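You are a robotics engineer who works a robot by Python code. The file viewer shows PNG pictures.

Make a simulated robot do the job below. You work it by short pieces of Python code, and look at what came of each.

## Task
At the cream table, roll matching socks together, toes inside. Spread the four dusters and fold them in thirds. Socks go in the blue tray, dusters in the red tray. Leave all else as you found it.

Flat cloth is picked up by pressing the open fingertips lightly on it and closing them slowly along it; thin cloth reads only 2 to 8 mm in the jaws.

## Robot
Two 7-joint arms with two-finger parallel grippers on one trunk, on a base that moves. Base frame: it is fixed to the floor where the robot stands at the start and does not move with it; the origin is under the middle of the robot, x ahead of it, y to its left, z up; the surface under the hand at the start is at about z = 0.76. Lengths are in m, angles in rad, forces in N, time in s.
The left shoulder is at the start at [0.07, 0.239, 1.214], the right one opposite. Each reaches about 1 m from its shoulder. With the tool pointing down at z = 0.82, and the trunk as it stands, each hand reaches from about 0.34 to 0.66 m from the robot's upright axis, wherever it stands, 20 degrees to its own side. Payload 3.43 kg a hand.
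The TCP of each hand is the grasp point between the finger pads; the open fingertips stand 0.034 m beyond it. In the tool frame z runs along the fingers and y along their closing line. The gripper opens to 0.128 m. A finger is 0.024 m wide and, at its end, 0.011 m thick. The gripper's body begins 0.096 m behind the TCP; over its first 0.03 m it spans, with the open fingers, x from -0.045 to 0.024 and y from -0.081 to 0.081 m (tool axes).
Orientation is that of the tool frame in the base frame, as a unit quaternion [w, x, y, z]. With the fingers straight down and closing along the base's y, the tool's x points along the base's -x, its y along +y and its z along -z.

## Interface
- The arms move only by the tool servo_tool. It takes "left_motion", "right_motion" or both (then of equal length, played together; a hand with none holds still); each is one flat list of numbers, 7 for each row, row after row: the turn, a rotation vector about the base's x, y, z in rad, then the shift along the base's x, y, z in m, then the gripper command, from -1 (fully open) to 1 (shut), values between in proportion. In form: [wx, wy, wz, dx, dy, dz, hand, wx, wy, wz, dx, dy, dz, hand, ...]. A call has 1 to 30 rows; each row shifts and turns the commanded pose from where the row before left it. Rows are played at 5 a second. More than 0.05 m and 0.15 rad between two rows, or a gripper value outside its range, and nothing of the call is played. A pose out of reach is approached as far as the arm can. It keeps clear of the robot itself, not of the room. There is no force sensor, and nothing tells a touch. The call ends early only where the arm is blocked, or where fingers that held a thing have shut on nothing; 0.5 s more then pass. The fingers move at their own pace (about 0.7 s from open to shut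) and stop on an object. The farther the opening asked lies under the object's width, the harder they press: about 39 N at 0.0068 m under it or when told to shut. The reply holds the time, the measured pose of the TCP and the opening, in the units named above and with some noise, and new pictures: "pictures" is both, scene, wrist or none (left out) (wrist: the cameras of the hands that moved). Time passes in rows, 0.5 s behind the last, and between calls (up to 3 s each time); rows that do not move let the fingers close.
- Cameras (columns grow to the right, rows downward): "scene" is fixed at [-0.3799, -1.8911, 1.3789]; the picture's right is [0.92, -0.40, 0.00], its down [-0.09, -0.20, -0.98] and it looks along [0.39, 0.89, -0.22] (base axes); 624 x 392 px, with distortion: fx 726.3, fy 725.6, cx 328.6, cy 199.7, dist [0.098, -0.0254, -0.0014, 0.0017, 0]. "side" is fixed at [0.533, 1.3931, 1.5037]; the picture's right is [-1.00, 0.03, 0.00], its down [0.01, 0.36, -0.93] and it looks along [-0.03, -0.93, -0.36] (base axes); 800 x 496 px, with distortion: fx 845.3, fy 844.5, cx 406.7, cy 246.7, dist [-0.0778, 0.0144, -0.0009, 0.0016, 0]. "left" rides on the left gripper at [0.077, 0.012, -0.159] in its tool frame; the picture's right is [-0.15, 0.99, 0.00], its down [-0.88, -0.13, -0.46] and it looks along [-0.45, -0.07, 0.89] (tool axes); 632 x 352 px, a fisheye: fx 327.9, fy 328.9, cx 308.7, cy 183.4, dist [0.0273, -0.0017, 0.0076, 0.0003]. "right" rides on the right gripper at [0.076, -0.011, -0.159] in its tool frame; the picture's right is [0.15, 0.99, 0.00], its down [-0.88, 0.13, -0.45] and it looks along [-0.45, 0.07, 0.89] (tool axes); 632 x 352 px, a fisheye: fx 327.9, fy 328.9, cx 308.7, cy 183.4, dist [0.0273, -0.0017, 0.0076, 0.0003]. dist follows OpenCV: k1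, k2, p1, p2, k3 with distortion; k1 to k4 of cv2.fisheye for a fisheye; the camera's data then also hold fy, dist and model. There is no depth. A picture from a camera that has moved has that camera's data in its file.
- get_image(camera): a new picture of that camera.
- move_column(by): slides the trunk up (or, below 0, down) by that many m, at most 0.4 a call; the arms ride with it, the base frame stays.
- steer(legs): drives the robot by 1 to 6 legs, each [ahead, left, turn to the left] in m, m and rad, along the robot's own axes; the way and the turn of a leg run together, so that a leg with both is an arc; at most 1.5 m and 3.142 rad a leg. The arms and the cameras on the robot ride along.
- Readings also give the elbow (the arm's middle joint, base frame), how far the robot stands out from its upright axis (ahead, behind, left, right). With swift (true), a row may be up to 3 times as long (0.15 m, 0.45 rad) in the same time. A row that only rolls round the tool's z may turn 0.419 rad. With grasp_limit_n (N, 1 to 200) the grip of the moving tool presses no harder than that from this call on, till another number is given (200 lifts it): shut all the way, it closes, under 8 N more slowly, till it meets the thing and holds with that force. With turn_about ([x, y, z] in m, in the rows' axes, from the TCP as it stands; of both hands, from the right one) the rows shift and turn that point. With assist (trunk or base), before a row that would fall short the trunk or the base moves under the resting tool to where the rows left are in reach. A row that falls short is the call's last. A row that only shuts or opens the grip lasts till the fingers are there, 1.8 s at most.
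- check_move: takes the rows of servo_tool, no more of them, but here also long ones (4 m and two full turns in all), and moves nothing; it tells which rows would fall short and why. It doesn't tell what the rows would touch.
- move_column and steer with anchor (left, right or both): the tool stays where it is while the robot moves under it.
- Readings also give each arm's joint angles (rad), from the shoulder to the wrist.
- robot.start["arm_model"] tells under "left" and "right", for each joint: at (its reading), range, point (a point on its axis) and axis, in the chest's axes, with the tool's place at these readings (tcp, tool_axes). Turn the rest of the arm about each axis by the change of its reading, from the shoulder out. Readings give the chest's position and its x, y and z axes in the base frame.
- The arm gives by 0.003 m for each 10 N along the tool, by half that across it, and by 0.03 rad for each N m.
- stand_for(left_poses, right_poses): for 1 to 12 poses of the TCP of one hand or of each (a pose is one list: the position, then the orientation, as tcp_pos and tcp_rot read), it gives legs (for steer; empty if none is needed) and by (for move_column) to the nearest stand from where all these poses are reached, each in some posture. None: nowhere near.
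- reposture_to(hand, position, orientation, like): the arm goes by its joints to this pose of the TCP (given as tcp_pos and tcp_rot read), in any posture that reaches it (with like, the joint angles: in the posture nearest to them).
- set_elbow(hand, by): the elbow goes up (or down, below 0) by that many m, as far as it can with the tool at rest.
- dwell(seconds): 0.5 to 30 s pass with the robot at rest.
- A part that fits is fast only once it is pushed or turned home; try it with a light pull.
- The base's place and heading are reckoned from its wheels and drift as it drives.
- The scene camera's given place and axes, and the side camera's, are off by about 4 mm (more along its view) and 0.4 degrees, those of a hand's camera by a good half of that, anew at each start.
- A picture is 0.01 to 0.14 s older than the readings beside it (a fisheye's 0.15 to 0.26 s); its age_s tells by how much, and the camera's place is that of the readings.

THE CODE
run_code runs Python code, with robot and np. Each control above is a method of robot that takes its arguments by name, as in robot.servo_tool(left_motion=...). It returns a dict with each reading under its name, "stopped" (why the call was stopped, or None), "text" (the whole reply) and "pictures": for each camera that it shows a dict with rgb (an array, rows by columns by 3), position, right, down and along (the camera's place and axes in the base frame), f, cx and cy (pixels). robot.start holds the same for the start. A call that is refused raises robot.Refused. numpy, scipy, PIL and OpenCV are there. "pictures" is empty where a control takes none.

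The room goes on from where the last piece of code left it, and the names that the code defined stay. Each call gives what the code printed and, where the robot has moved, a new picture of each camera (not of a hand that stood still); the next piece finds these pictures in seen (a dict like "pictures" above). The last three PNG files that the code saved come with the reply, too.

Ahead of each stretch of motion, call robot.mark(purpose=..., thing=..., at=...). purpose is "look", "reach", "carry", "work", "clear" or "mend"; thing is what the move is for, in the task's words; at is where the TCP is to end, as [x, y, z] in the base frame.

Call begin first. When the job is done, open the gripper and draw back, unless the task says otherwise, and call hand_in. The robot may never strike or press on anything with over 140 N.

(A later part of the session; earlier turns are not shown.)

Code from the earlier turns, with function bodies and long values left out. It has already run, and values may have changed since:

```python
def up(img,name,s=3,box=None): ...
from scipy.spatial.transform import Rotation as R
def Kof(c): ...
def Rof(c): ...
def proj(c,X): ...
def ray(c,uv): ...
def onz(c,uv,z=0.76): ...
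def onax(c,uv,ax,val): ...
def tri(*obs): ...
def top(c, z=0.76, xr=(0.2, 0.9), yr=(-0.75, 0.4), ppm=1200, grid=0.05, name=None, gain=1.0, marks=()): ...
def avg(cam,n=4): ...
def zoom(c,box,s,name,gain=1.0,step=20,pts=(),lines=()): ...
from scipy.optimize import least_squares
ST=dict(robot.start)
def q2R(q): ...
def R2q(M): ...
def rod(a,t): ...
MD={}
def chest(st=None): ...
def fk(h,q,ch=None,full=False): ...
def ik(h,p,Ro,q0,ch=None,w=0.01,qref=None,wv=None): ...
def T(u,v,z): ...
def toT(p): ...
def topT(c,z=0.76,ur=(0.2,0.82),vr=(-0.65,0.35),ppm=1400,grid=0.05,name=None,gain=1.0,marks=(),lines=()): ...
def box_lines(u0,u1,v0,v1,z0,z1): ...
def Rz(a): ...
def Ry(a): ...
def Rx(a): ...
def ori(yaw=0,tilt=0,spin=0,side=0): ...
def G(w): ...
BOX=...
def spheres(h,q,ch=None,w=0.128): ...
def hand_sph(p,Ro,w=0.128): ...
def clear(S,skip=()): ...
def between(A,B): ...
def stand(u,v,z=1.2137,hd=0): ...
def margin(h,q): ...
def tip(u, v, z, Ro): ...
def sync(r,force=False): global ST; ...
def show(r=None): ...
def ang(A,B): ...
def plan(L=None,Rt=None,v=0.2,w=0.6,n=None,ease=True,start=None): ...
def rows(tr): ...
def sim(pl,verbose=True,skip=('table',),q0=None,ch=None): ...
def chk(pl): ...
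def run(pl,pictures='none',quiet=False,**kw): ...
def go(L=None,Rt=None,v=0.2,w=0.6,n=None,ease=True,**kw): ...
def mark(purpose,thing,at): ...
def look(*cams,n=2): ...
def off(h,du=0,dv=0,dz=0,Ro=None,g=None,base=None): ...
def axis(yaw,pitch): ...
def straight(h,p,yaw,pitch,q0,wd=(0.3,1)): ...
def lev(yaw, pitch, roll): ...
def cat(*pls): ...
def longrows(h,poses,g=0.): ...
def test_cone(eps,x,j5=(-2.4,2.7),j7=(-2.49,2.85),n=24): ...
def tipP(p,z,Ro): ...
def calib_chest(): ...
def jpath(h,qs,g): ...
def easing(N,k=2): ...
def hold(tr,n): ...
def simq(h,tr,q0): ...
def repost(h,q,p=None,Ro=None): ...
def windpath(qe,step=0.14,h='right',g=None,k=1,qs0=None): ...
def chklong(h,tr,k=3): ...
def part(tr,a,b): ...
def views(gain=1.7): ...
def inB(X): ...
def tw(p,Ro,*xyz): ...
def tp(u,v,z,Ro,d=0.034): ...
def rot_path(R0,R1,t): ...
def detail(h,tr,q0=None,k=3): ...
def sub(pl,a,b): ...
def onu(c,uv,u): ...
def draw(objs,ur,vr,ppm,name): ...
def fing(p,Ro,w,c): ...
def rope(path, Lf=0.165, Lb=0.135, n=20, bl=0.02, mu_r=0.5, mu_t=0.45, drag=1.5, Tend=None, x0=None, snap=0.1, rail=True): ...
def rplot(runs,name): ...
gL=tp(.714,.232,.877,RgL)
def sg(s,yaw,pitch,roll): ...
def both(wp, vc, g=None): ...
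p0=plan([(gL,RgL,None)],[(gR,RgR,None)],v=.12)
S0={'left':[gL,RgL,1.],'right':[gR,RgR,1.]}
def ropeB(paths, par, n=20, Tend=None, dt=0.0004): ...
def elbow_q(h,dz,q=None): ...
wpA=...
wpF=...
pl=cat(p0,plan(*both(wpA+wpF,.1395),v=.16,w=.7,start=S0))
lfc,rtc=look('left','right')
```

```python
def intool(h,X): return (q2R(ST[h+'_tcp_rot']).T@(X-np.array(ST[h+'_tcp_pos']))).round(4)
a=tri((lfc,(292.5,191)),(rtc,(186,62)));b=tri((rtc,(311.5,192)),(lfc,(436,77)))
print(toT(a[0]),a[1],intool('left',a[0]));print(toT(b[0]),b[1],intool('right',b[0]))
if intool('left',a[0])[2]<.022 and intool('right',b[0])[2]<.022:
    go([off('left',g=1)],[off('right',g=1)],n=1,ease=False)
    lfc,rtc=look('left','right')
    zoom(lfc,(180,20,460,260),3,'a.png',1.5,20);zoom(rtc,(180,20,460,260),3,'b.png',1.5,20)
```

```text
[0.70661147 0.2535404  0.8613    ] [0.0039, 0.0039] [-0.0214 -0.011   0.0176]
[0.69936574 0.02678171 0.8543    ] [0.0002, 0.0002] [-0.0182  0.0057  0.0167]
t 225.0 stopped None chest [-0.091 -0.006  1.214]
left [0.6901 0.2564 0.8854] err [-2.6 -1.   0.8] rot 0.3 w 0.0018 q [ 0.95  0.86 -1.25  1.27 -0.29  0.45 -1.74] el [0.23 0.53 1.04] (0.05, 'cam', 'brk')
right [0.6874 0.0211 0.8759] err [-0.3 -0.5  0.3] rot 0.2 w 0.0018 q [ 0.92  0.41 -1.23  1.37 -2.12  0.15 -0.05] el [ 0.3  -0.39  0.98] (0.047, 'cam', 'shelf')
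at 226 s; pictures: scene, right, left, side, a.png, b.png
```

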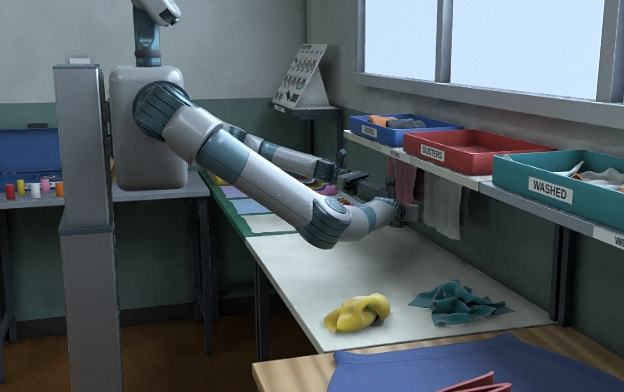

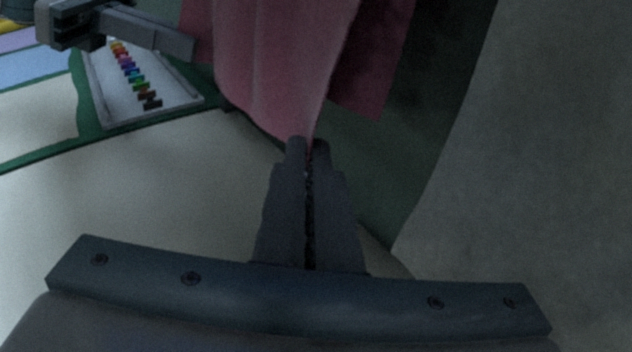

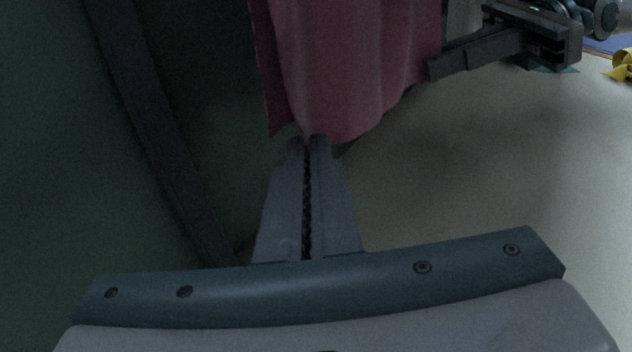

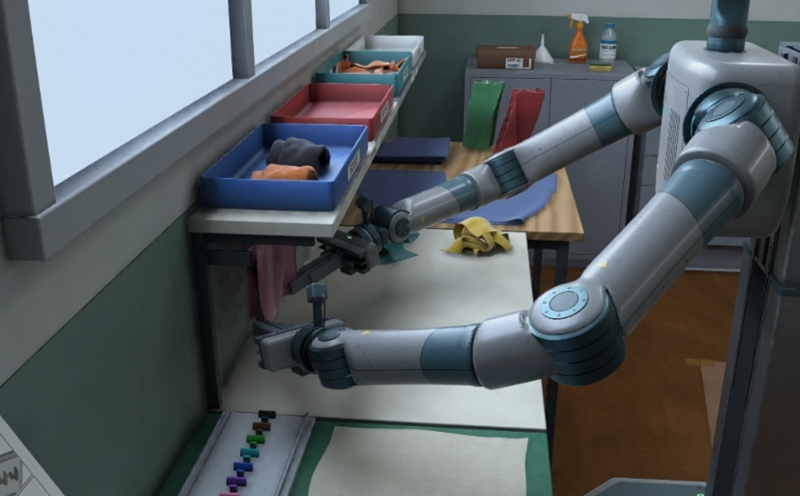

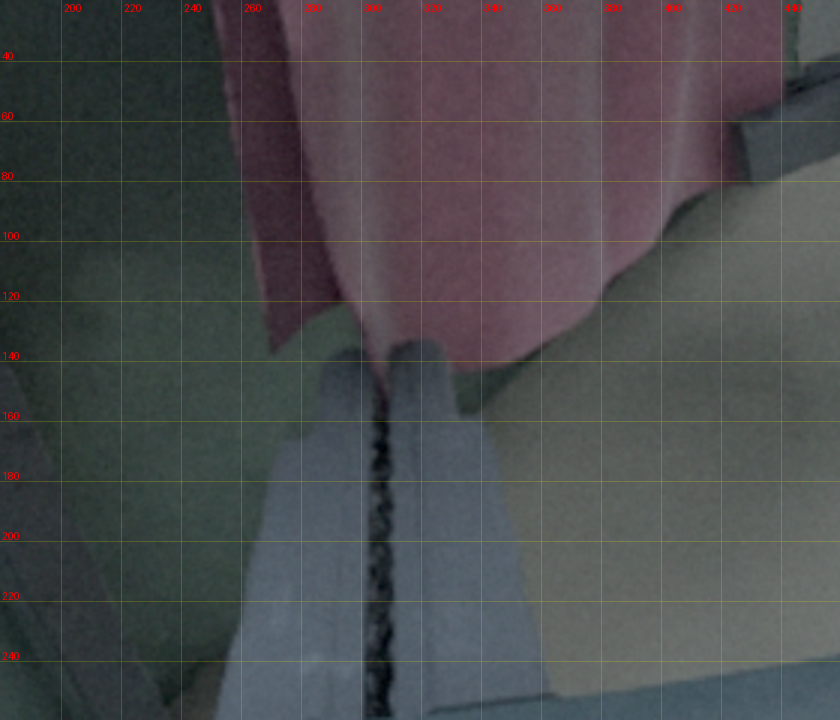

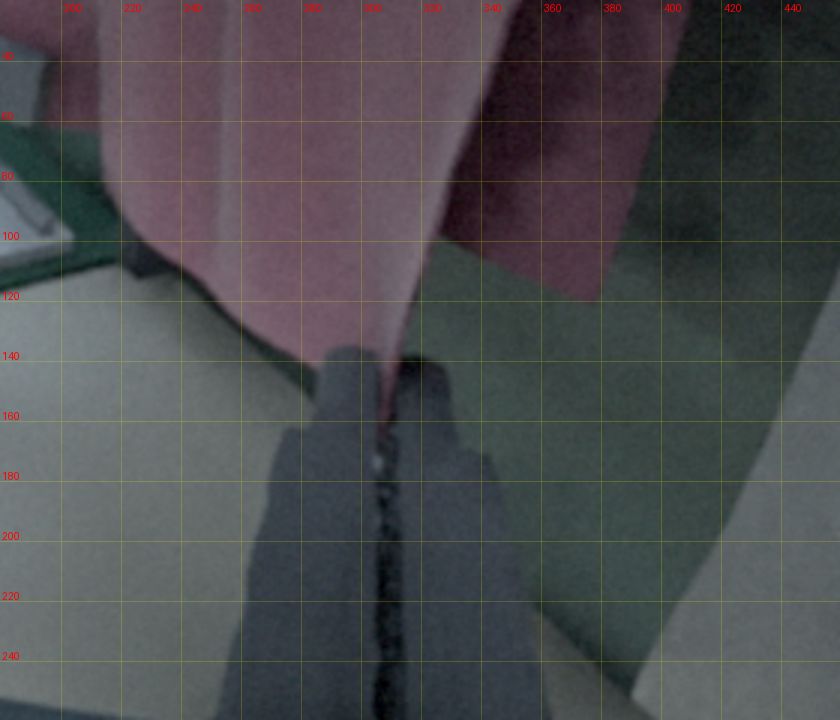

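```python
VC=.1395
wp1=[(.61,.100,.90,56,-14,-42),(.495,.102,.955,62,-22,-74),(.43,.103,.93,68,-32,-86),(.385,.103,.895,73,-39,-90)]
pl=plan(*both(wp1,VC,1.),v=.16,w=.7)
sim(pl)
mark('work','pink duster: pull off the rail and spread',pl['left'][0][-1])
r=run(pl)
sc,sd,lfc,rtc=look('scene','side','left','right')
zoom(sd,(200,200,600,460),3,'a.png',1.2,20);zoom(sc,(230,130,520,330),4,'b.png',1.2,20)
```

```text
rows 14 worst {'left': (0.055, 'cam', 'brk', 1), 'right': (0.013, 'elbow', 'yellow', 6)} between (0.208, 'finger', 'finger', 1) {'left': array([ 1.98,  1.3 , -2.54,  2.14, -0.76,  0.37,  0.29]), 'right': array([ 0.56,  0.49, -0.8 ,  2.27, -2.18,  1.26,  1.52])}
t 229.2 stopped None chest [-0.093 -0.006  1.213]
left [0.3737 0.2625 0.9176] err [-3.6 -5.3  1.2] rot 1.0 w 0.0018 q [ 1.75  1.36 -2.24  2.15 -0.93  0.44  0.45] el [0.09 0.64 1.21] (0.127, 'finger', 'green')
right [0.3744 0.0143 0.9174] err [-2.9  3.1  1. ] rot 0.8 w 0.0018 q [ 0.54  0.47 -0.77  2.29 -2.19  1.28  1.51] el [ 0.19 -0.42  0.89] (0.023, 'elbow', 'yellow')
at 230 s; pictures: scene, right, left, side, a.png, b.png
```

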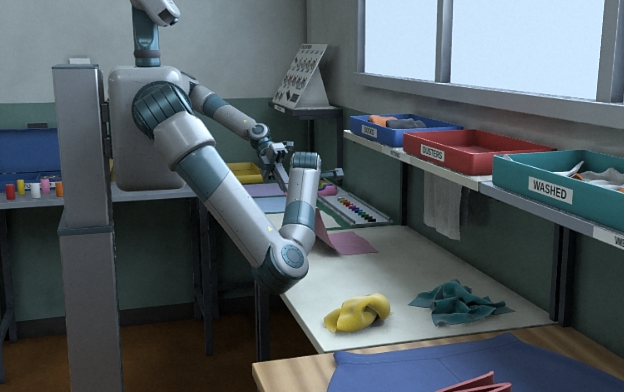

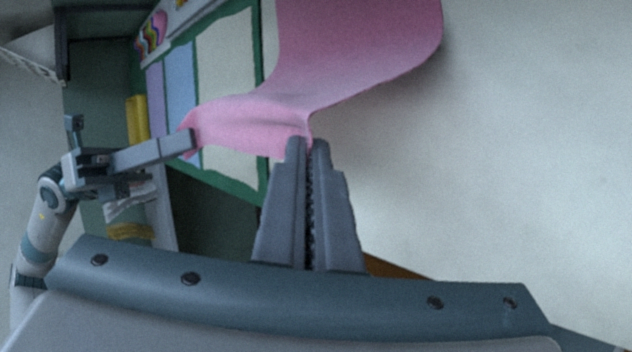

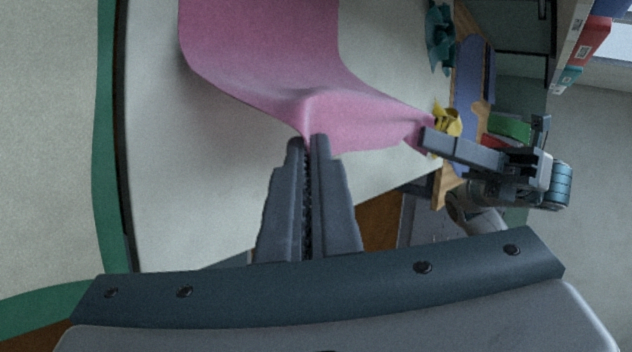

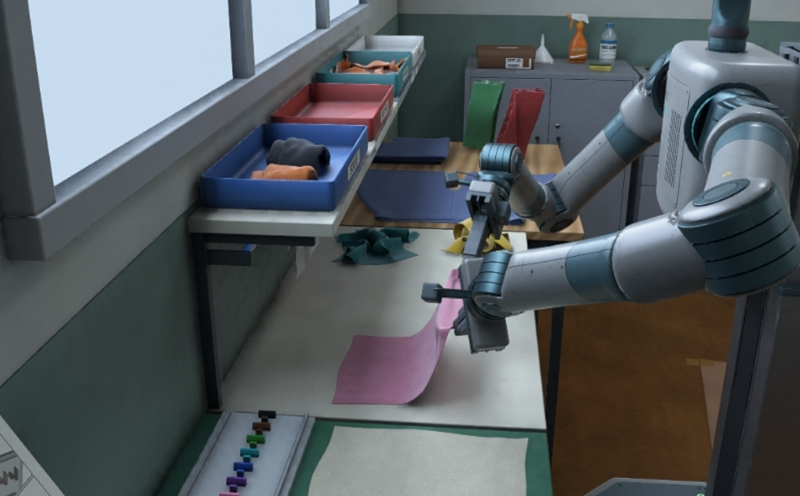

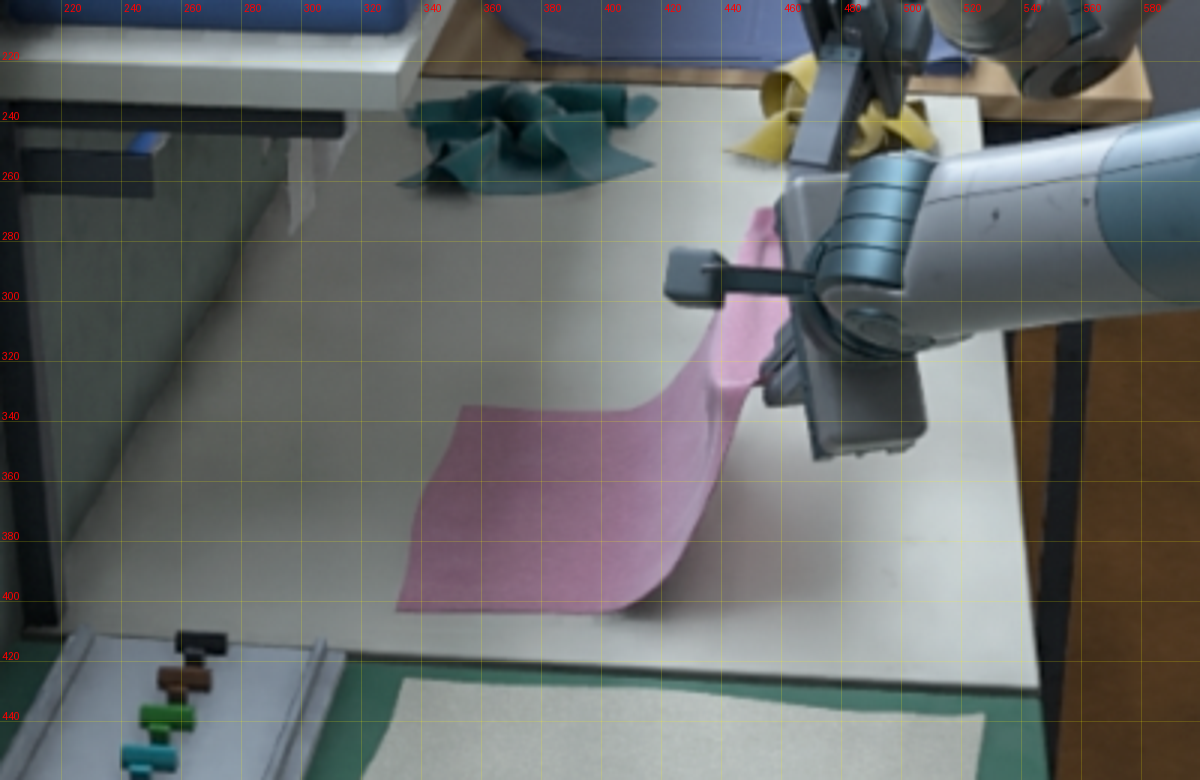

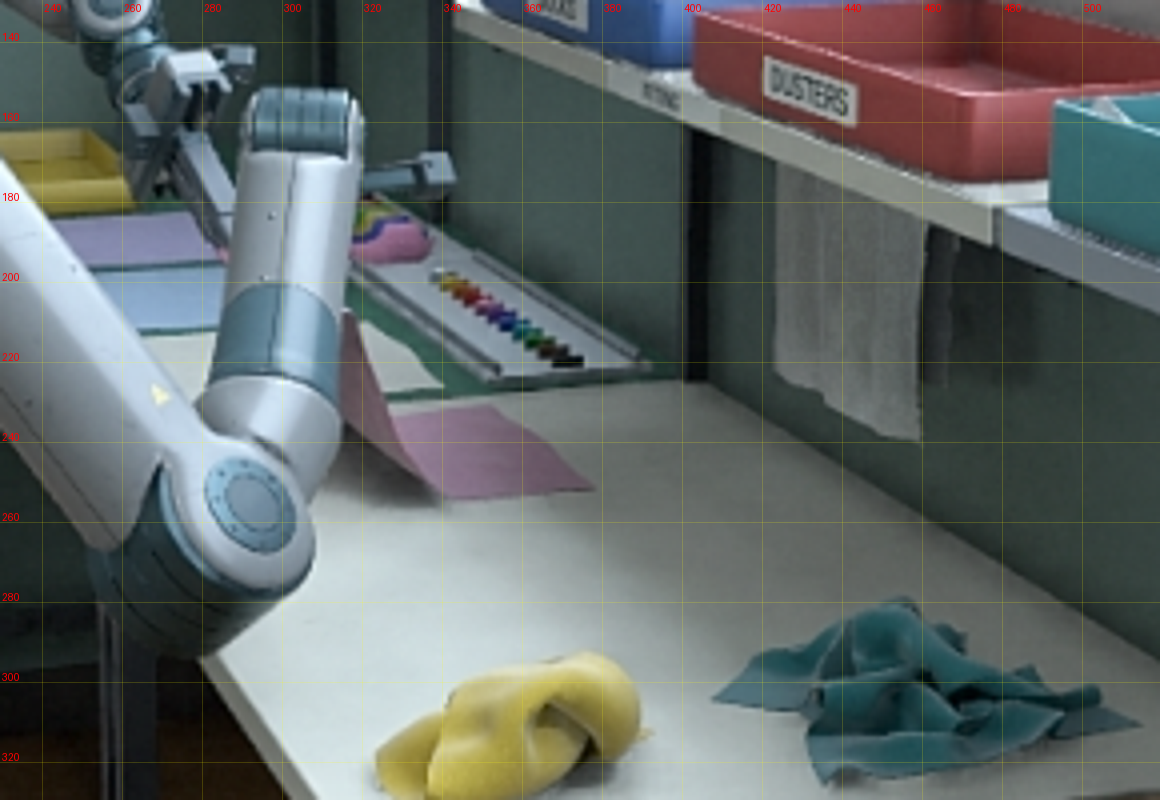

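```python
for uv in[(332,403),(353.5,335),(405,403),(410,337)]: print(toT(onz(sd,uv,.762)).round(4))
print(toT(tri((sd,(332,403)),(sc,(352,231)))[0]),toT(tri((sd,(353.5,335)),(sc,(378,251.5)))[0]))
for c,uvs in((lfc,[(180,0),(180,40),(186,66),(230,95),(280,118),(297,132),(337,0),(337,50),(350,72)]),(rtc,[(441,0),(443,40),(430,60),(277,0),(279,50),(270,75)])):
    print([toT(onz(c,uv,.762)).round(3).tolist() for uv in uvs])
```

```text
[0.5893 0.2643 0.762 ]
[0.5916 0.0176 0.762 ]
[0.4694 0.2524 0.762 ]
[0.483  0.0153 0.762 ]
[0.58696389 0.26674445 0.7622    ] [0.5884551  0.02215137 0.7625    ]
[[0.501, 0.257, 0.762], [0.465, 0.255, 0.762], [0.443, 0.248, 0.762], [0.417, 0.197, 0.762], [0.392, 0.125, 0.762], [0.374, 0.094, 0.762], [0.557, 0.021, 0.762], [0.486, 0.016, 0.762], [0.459, -0.02, 0.762]]
[[0.504, 0.015, 0.762], [0.468, 0.016, 0.762], [0.451, 0.03, 0.762], [0.565, 0.265, 0.762], [0.491, 0.264, 0.762], [0.457, 0.29, 0.762]]
at 230 s; pictures: none, as the robot has not moved
```

```python
def slipout(wlast,vc):
    # open with the lower finger at rest, then draw out sideways
    o=[[],[]]
    for k,s in enumerate((1,-1)):
        Ro=sg(s,*wlast[3:6]);p=tp(wlast[0],vc+s*wlast[1],wlast[2],Ro);up=Ro[:,1]*np.sign(Ro[2,1])
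        o[k]=[(p+up*.007,Ro,G(.014)),(p+up*.012+T(0,s*.03,.008),Ro,G(.024))]
    return o
VC=.1405
wp2=[(.34,.098,.85,79,-45,-90),(.303,.098,.803,85,-49,-90),(.287,.098,.774,88,-50,-90)]
a=plan(*both(wp2,VC,1.),v=.12,w=.7)
end=lambda pl:{h:[t[0][-1],t[1][-1],t[2][-1]] for h,t in pl.items()}
so=slipout(wp2[-1],VC)
b=plan(so[0][:1],so[1][:1],n=2,ease=False,start=end(a))
hv=both([(.289,.135,.815,90,-56,-62,G(.032)),(.295,.112,.815,90,-65,0,G(.035))],VC)
c=plan(so[0][1:],so[1][1:],n=3,ease=False,start=end(b))
d=plan(*hv,v=.12,w=.74,start=end(c))
sim(cat(a,b,c,d));print([len(x['left'][0])-1 for x in(a,b,c,d)])
mark('work','pink duster: lay it flat',a['left'][0][-1]);run(a)
mark('clear','pink duster',d['left'][0][-1]);run(cat(b,c,d))
sc,sd,lfc,rtc=look('scene','side','left','right')
zoom(sd,(300,280,560,440),4,'a.png',1.2,20)
topT(lfc,.762,(.22,.66),(-.04,.32),2000,.02,'b.png');topT(rtc,.762,(.22,.66),(-.04,.32),2000,.02,'c.png')
```

```text
rows 25 worst {'left': (0.015, 'finger', 'green', 13), 'right': (0.022, 'elbow', 'yellow', 1)} between (0.184, 'finger', 'finger', 10) {'left': array([ 1.78,  1.21, -2.36,  2.31, -1.68,  0.7 , -0.57]), 'right': array([ 0.91,  0.47, -1.32,  2.26, -2.11,  1.43,  0.06])}
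[8, 2, 3, 12]
t 231.9 stopped None chest [-0.093 -0.006  1.213]
left [0.2836 0.2589 0.8016] err [-2.6 -1.4  1.6] rot 0.3 w 0.0018 q [ 1.4   1.31 -2.13  2.18 -1.38  0.49  0.54] el [0.11 0.64 1.17] (0.032, 'finger', 'green')
right [0.2844 0.0207 0.8004] err [-1.9  0.   0.4] rot 0.1 w 0.0018 q [ 0.46  0.49 -1.    2.25 -2.25  1.31  1.31] el [ 0.16 -0.43  0.87] (0.047, 'elbow', 'yellow')
t 236.6 stopped None chest [-0.092 -0.006  1.214]
left [0.2928 0.2653 0.8471] err [-2.2 -1.6  1.3] rot 0.5 w 0.033 q [ 1.53  1.28 -2.05  2.33 -1.71  0.83 -0.56] el [0.13 0.63 1.19] (0.071, 'finger', 'green')
right [0.2941 0.0135 0.8455] err [-0.9 -0.7 -0.3] rot 0.3 w 0.0348 q [ 0.91  0.47 -1.32  2.28 -2.12  1.44  0.08] el [ 0.29 -0.41  0.98] (0.057, 'elbow', 'yellow')
at 237 s; pictures: scene, right, left, side, a.png, b.png, c.png
```

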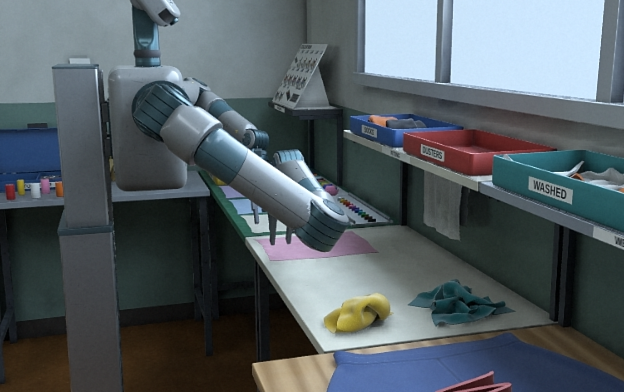

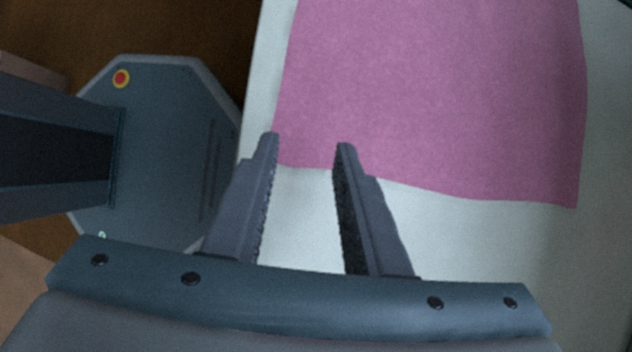

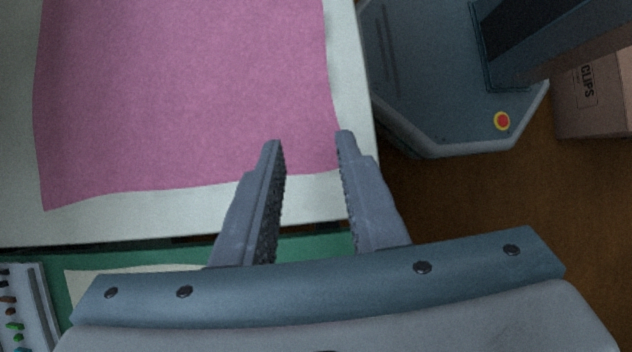

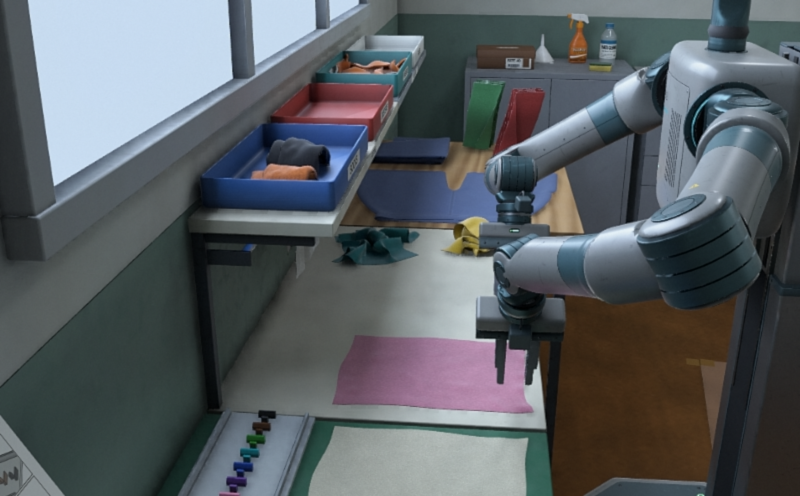

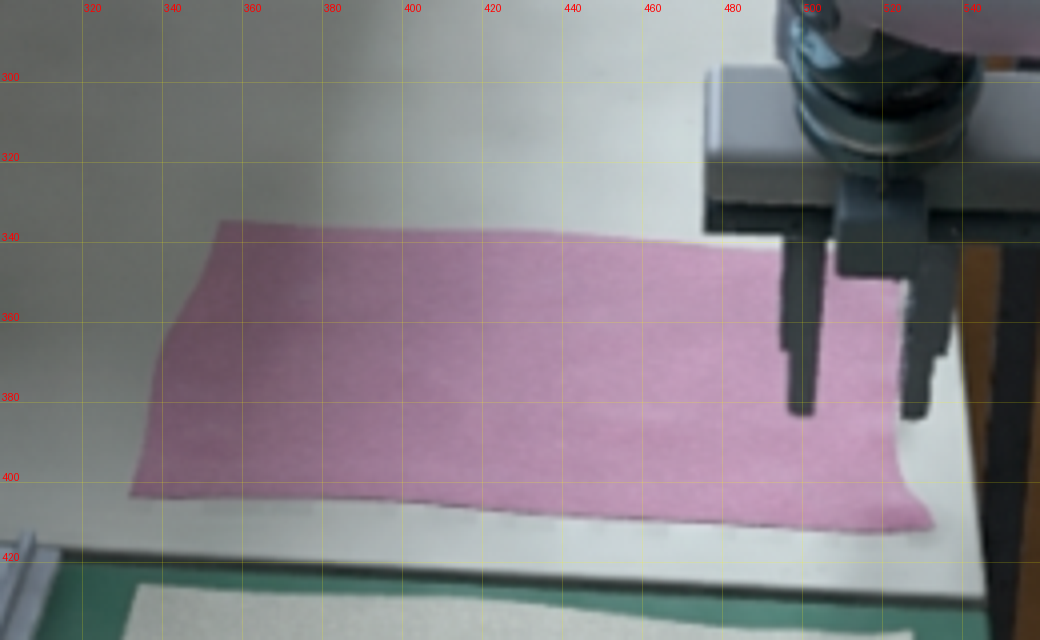

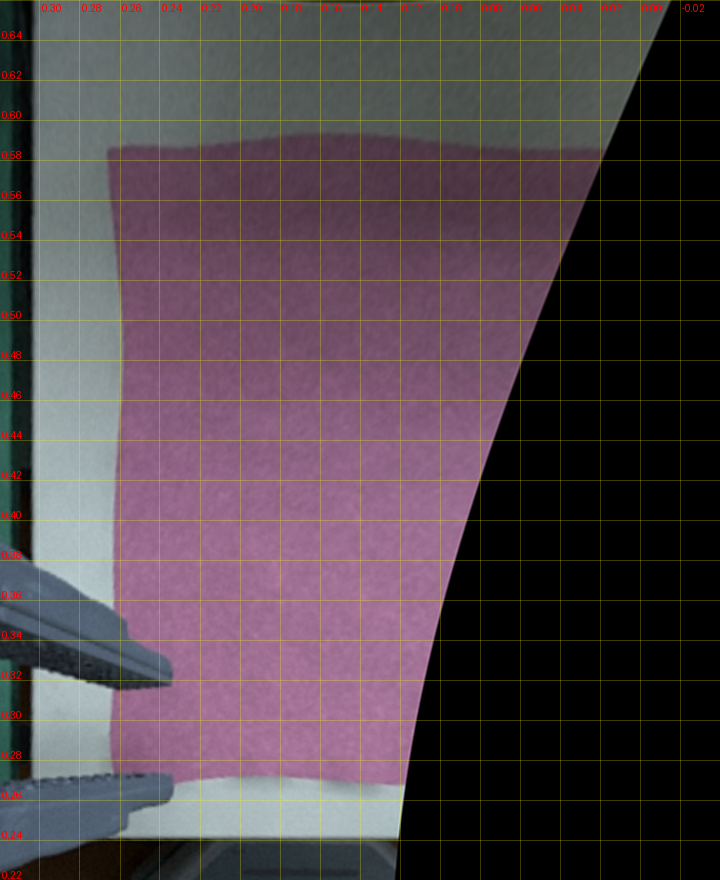

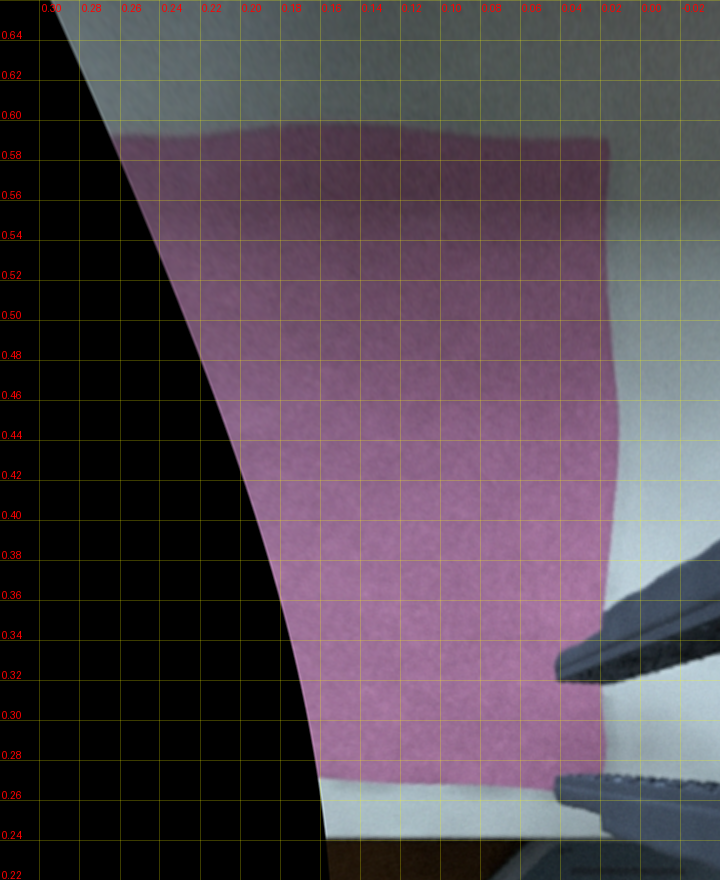

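```python
print(toT(onz(sd,(533,411),.763)))
del BOX['green'];BOX['green']=(0.24,0.79,0.31,1.3,0.7,0.765);BOX['clips']=(.6,.78,.31,.9,.7,.79)
BIAS={'left':np.array([.0022,.0013,-.001]),'right':np.array([.0008,.0005,0])}
def ftip(h,u,v,z,Ro): return tip(u,v,z,Ro)+T(*BIAS[h])
def pinch(P,w=.035,n=8,shift=None,z=.7605,v=.1,via=None,dz=.02):
    # P: {hand:(u,v,Ro)} centre of the open tips; shift: {hand:(du,dv)} of the hand while it closes
    W={h:(via[h] if via else [])+[(ftip(h,p[0],p[1],z+dz,p[2]),p[2],G(w))] for h,p in P.items()}
    a=plan(W.get('left'),W.get('right'),v=v,w=.7)
    W={h:[(ftip(h,p[0],p[1],z,p[2]),p[2],G(w))] for h,p in P.items()}
    b=plan(W.get('left'),W.get('right'),n=3,start=end(a))
    W={h:[(W[h][0][0]+T(*shift[h],0),P[h][2],1.)] for h in P}
    c=plan(W.get('left'),W.get('right'),n=n,ease=False,start=end(b))
    c={h:hold(t,n+2) for h,t in c.items()}
    return a,b,c
RL=sg(1,90,-65,0);RR=sg(-1,90,-65,0)
a,b,c=pinch({'left':(.291,.242,RL),'right':(.291,.040,RR)},shift={'left':(.016,0),'right':(.016,0)})
sim(cat(a,b,c))
mark('reach','pink duster: near corners',b['left'][0][-1]);run(cat(a,b,c))
sc,sd,lfc,rtc=look('scene','side','left','right')
zoom(sd,(420,320,560,440),6,'a.png',1.2,20)
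zoom(lfc,(200,40,420,220),4,'b.png',1.3,20);zoom(rtc,(200,40,420,220),4,'c.png',1.3,20)
```

```text
[0.26030612 0.25916345 0.763     ]
rows 15 worst {'left': (0.047, 'finger', 'green', 6), 'right': (0.032, 'elbow', 'yellow', 6)} between (0.171, 'cam', 'cam', 3) {'left': array([ 1.43,  1.18, -2.08,  2.21, -1.77,  0.72, -0.57]), 'right': array([ 0.85,  0.45, -1.37,  2.15, -2.18,  1.35, -0.02])}
t 239.8 stopped None chest [-0.093 -0.006  1.214]
left [0.3063 0.2548 0.7983] err [-2.9 -2.9  2.9] rot 0.6 w 0.0026 q [ 1.42  1.19 -2.05  2.23 -1.78  0.74 -0.55] el [0.16 0.62 1.17] (0.052, 'finger', 'green')
right [0.3071 0.0256 0.7981] err [-0.7 -0.5  1.7] rot 0.4 w 0.0026 q [ 0.85  0.45 -1.36  2.16 -2.18  1.36 -0.02] el [ 0.27 -0.41  0.96] (0.036, 'elbow', 'yellow')
at 240 s; pictures: scene, right, left, side, a.png, b.png, c.png
```

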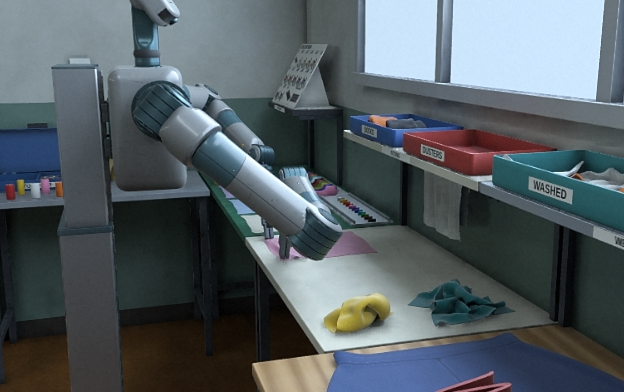

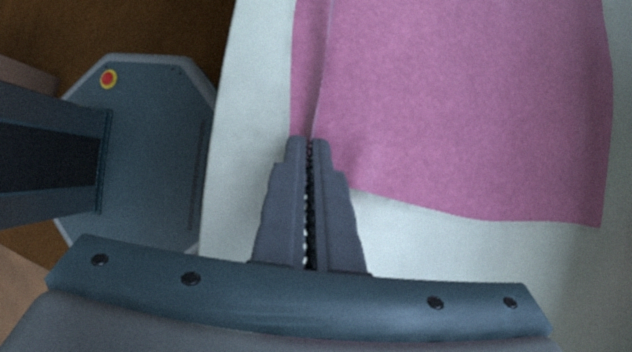

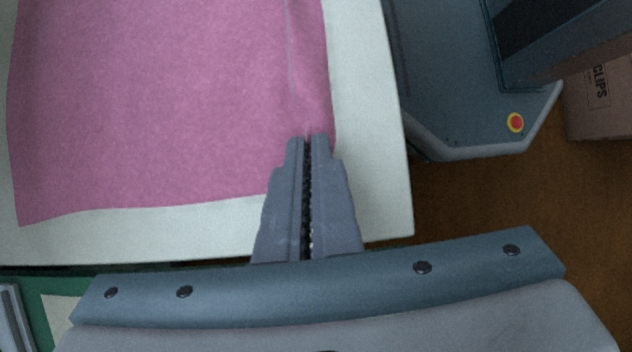

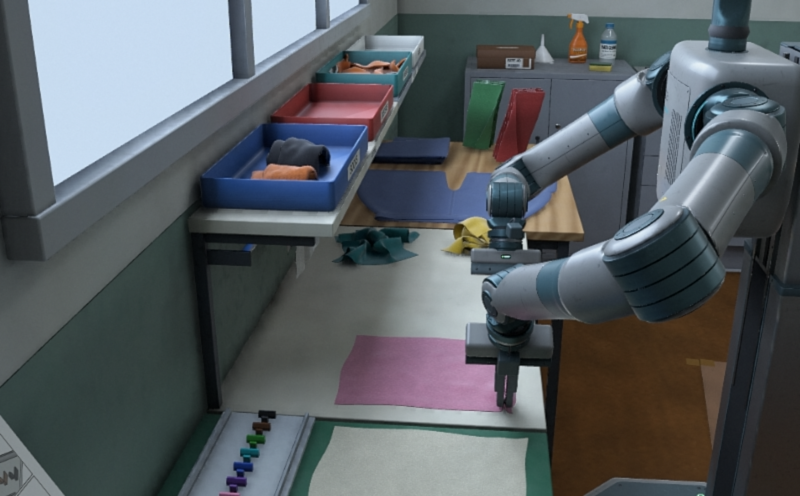

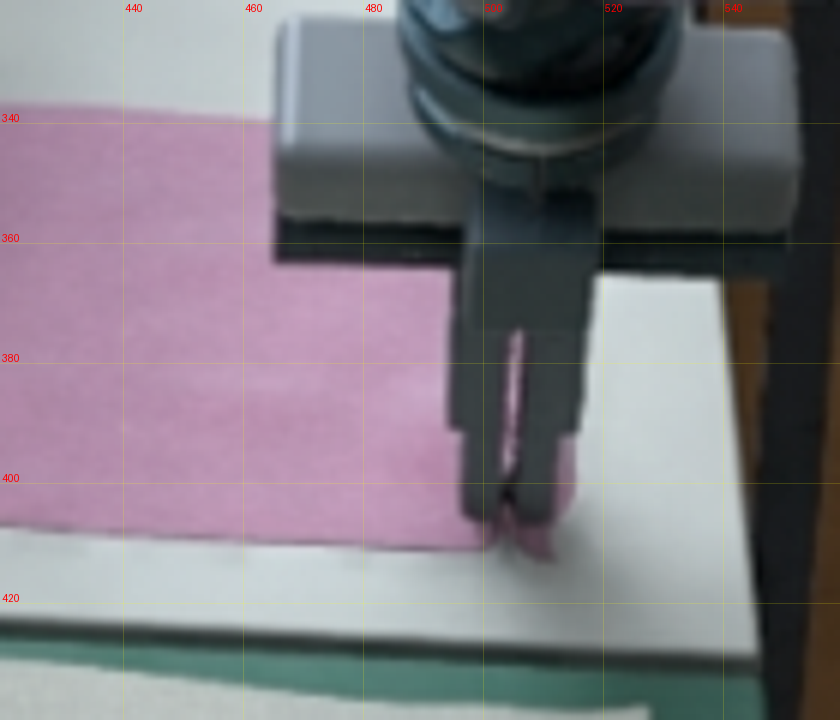

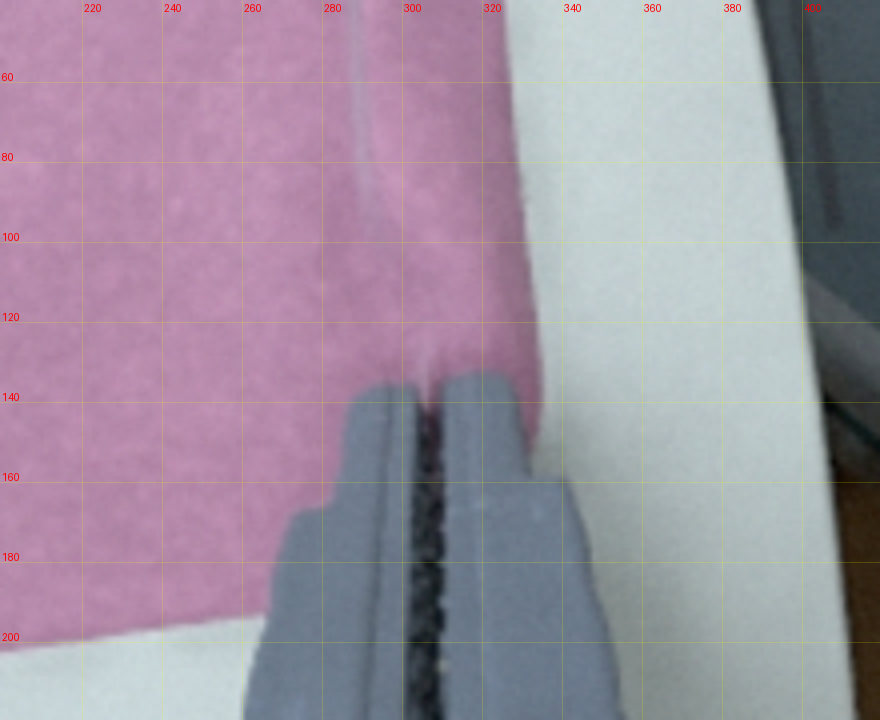

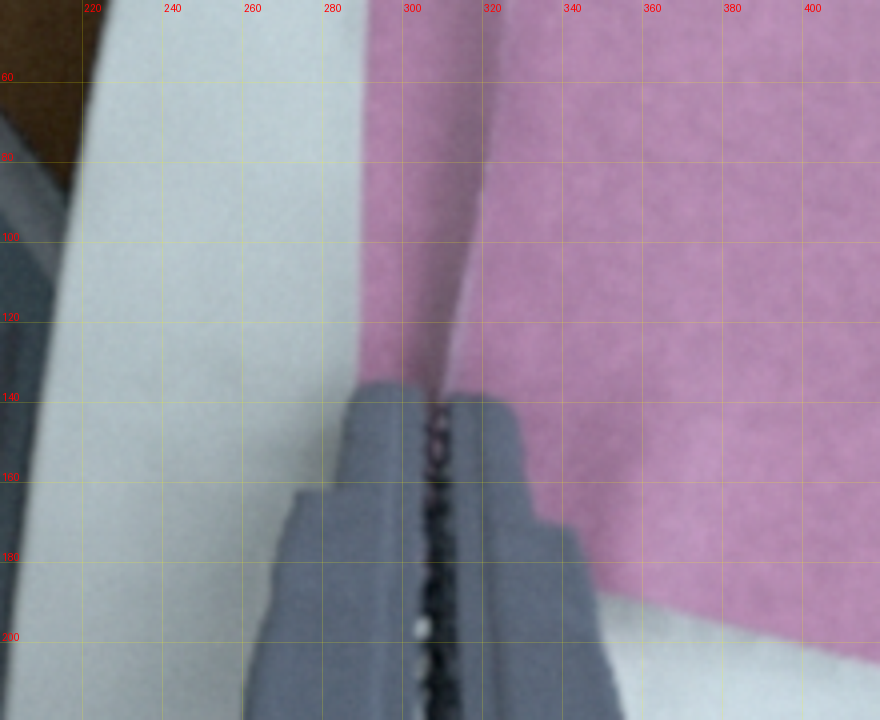

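```python
def arc(P,u0,u1,zend,Rs=None,hf=.92):
    # P {hand:(v,Ro)}; tips go from u0 over to u1
    r=abs(u1-u0)/2;W={}
    for h,(v,Ro) in P.items():
        W[h]=[(ftip(h,u0+(u1-u0)*(1-np.cos(t))/2*1.0+ (u1-u0)*.04*np.sin(2*t),v,.7605+hf*r*np.sin(t)+(zend-.7605)*t/np.pi,Ro),Ro,1.) for t in np.linspace(0,np.pi,7)[1:]]
    return W
W=arc({'left':(.241,RL),'right':(.041,RR)},.307,.436,.770)
a=plan(W['left'],W['right'],v=.11)
b=plan(*[[off(h,du=.008,g=G(.035),base=end(a)[h])] for h in('left','right')],n=3,ease=False,start=end(a))
sim(cat(a,b))
mark('work','pink duster: fold the near third over',a['left'][0][-1]);run(cat(a,b))
sc,sd,lfc,rtc=look('scene','side','left','right')
zoom(sd,(320,310,520,440),6,'a.png',1.2,20)
topT(lfc,.764,(.3,.62),(-.02,.30),2400,.02,'b.png');topT(rtc,.764,(.3,.62),(-.02,.30),2400,.02,'c.png')
```

```text
rows 13 worst {'left': (0.054, 'finger', 'green', 1), 'right': (0.041, 'elbow', 'yellow', 1)} between (0.169, 'cam', 'cam', 2) {'left': array([ 1.44,  0.99, -1.95,  1.82, -1.4 ,  0.81, -0.89]), 'right': array([ 0.97,  0.39, -1.28,  1.76, -1.97,  1.29, -0.33])}
t 242.8 stopped None chest [-0.091 -0.006  1.214]
left [0.4438 0.2544 0.8057] err [-2.4 -2.3  0.8] rot 0.4 w 0.0346 q [ 1.46  1.   -1.96  1.85 -1.42  0.81 -0.86] el [0.23 0.57 1.17] (0.058, 'finger', 'green')
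right [0.4447 0.0261 0.806 ] err [-0.1 -1.   0.1] rot 0.4 w 0.0351 q [ 0.98  0.39 -1.29  1.78 -1.96  1.28 -0.32] el [ 0.31 -0.39  1.  ] (0.069, 'wrist', 'shelf')
at 243 s; pictures: scene, right, left, side, a.png, b.png, c.png
```

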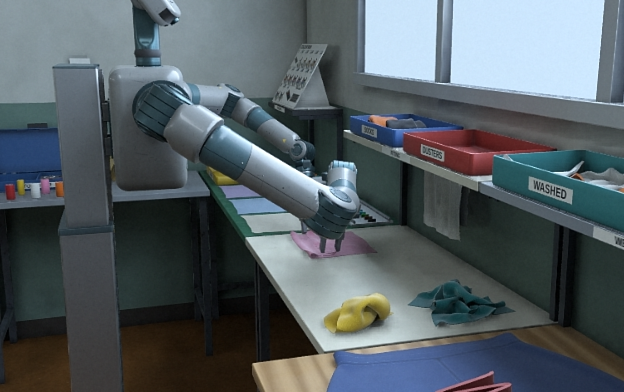

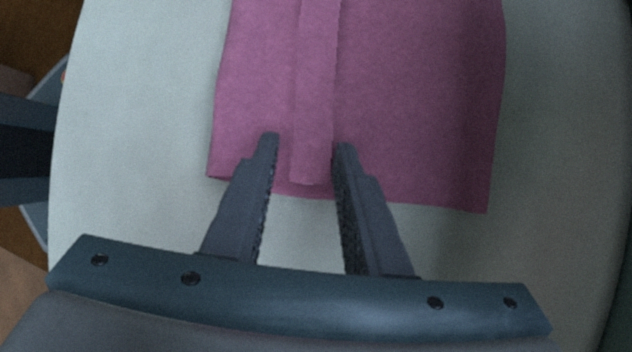

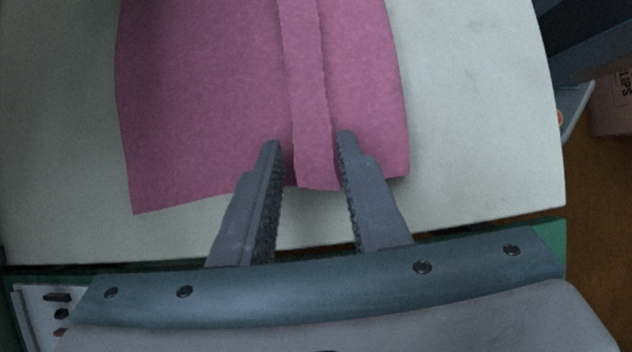

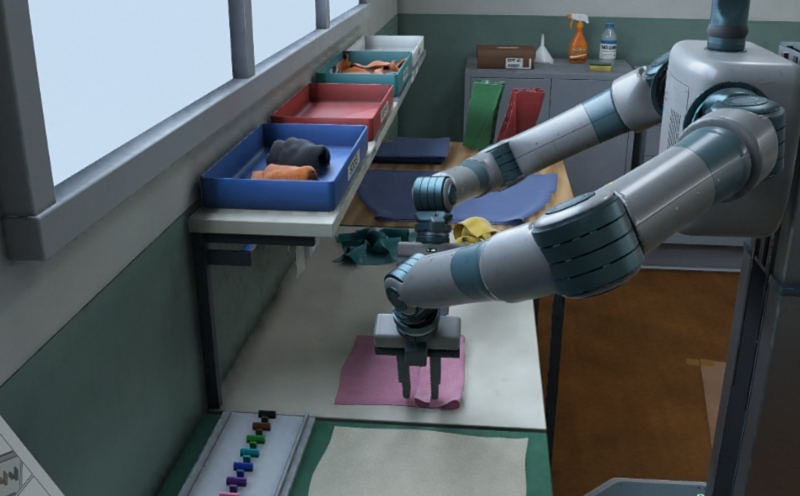

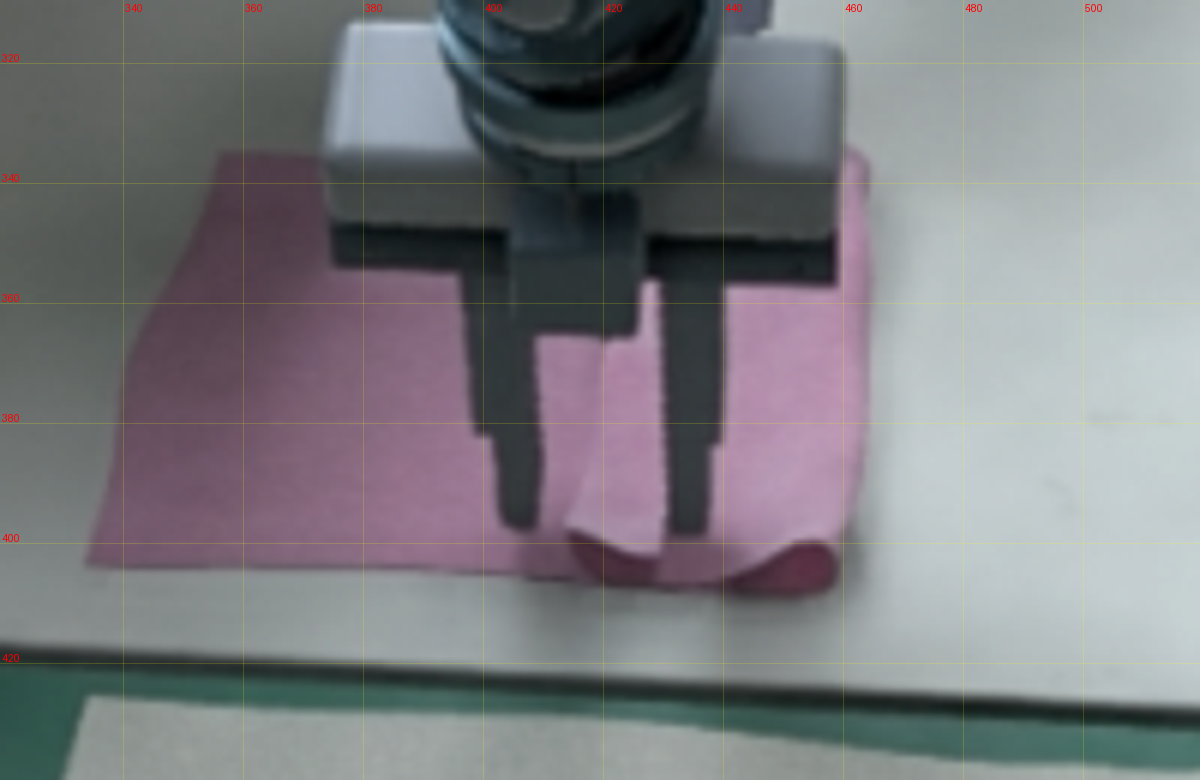

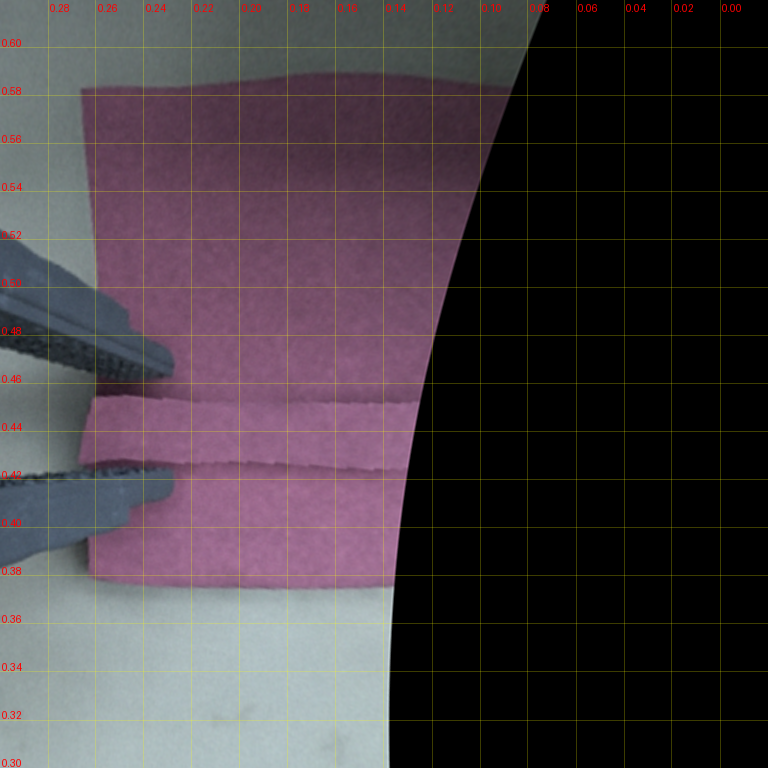

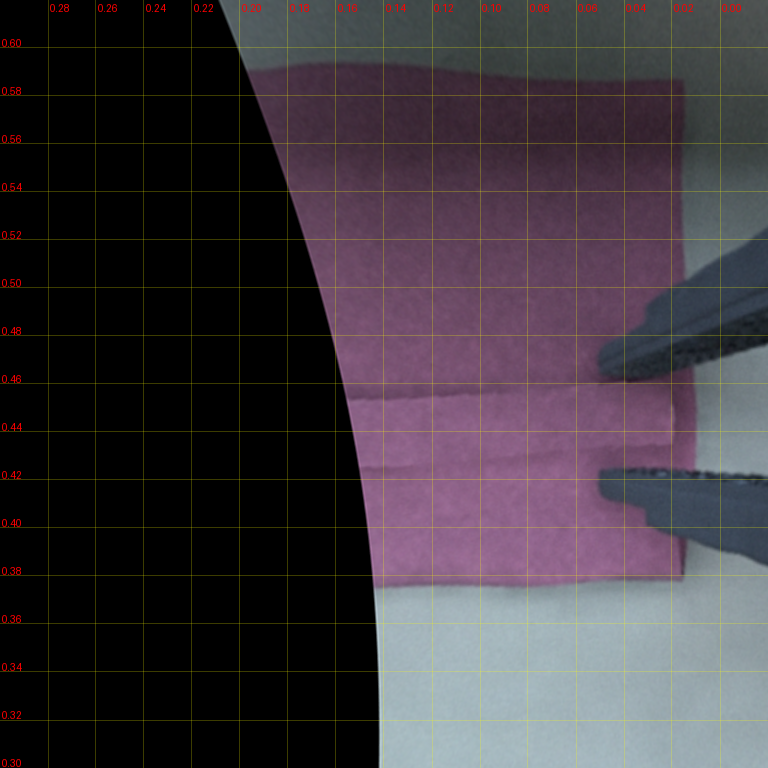

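```python
RL2=sg(1,90,-56,0);RR2=sg(-1,90,-56,0)
W=[[(ftip(h,.446,v,.7662,R1),R1,G(.035)),(ftip(h,.48,v,.7658,R1),R1,G(.035)),(ftip(h,.512,v,.7655,R2),R2,G(.035))] for h,v,R1,R2 in(('left',.239,RL,RL2),('right',.043,RR,RR2))]
a=plan(*W,v=.06)
sim(a)
mark('work','pink duster: smooth the hem',a['left'][0][-1]);run(a)
sc,sd,lfc,rtc=look('scene','side','left','right')
zoom(sd,(320,310,520,440),6,'a.png',1.2,20)
topT(lfc,.764,(.3,.62),(-.02,.30),2400,.02,'b.png');topT(rtc,.764,(.3,.62),(-.02,.30),2400,.02,'c.png')
```

```text
rows 8 worst {'left': (0.045, 'wrist', 'shelf', 5), 'right': (0.026, 'wrist', 'shelf', 7)} between (0.165, 'cam', 'cam', 2) {'left': array([ 1.33,  0.92, -1.8 ,  1.52, -1.09,  0.86, -1.26]), 'right': array([ 0.96,  0.38, -1.2 ,  1.53, -1.81,  1.15, -0.61])}
t 244.8 stopped None chest [-0.091 -0.006  1.212]
left [0.5121 0.2573 0.8004] err [-2.1 -2.1  1. ] rot 0.3 w 0.0346 q [ 1.35  0.93 -1.83  1.55 -1.09  0.85 -1.24] el [0.25 0.55 1.14] (0.051, 'finger', 'green')
right [0.5127 0.0234 0.8   ] err [-0.1 -1.1 -0.4] rot 0.2 w 0.0351 q [ 0.96  0.39 -1.2   1.56 -1.82  1.14 -0.6 ] el [ 0.31 -0.38  0.99] (0.027, 'wrist', 'shelf')
at 245 s; pictures: scene, right, left, side, a.png, b.png, c.png
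```

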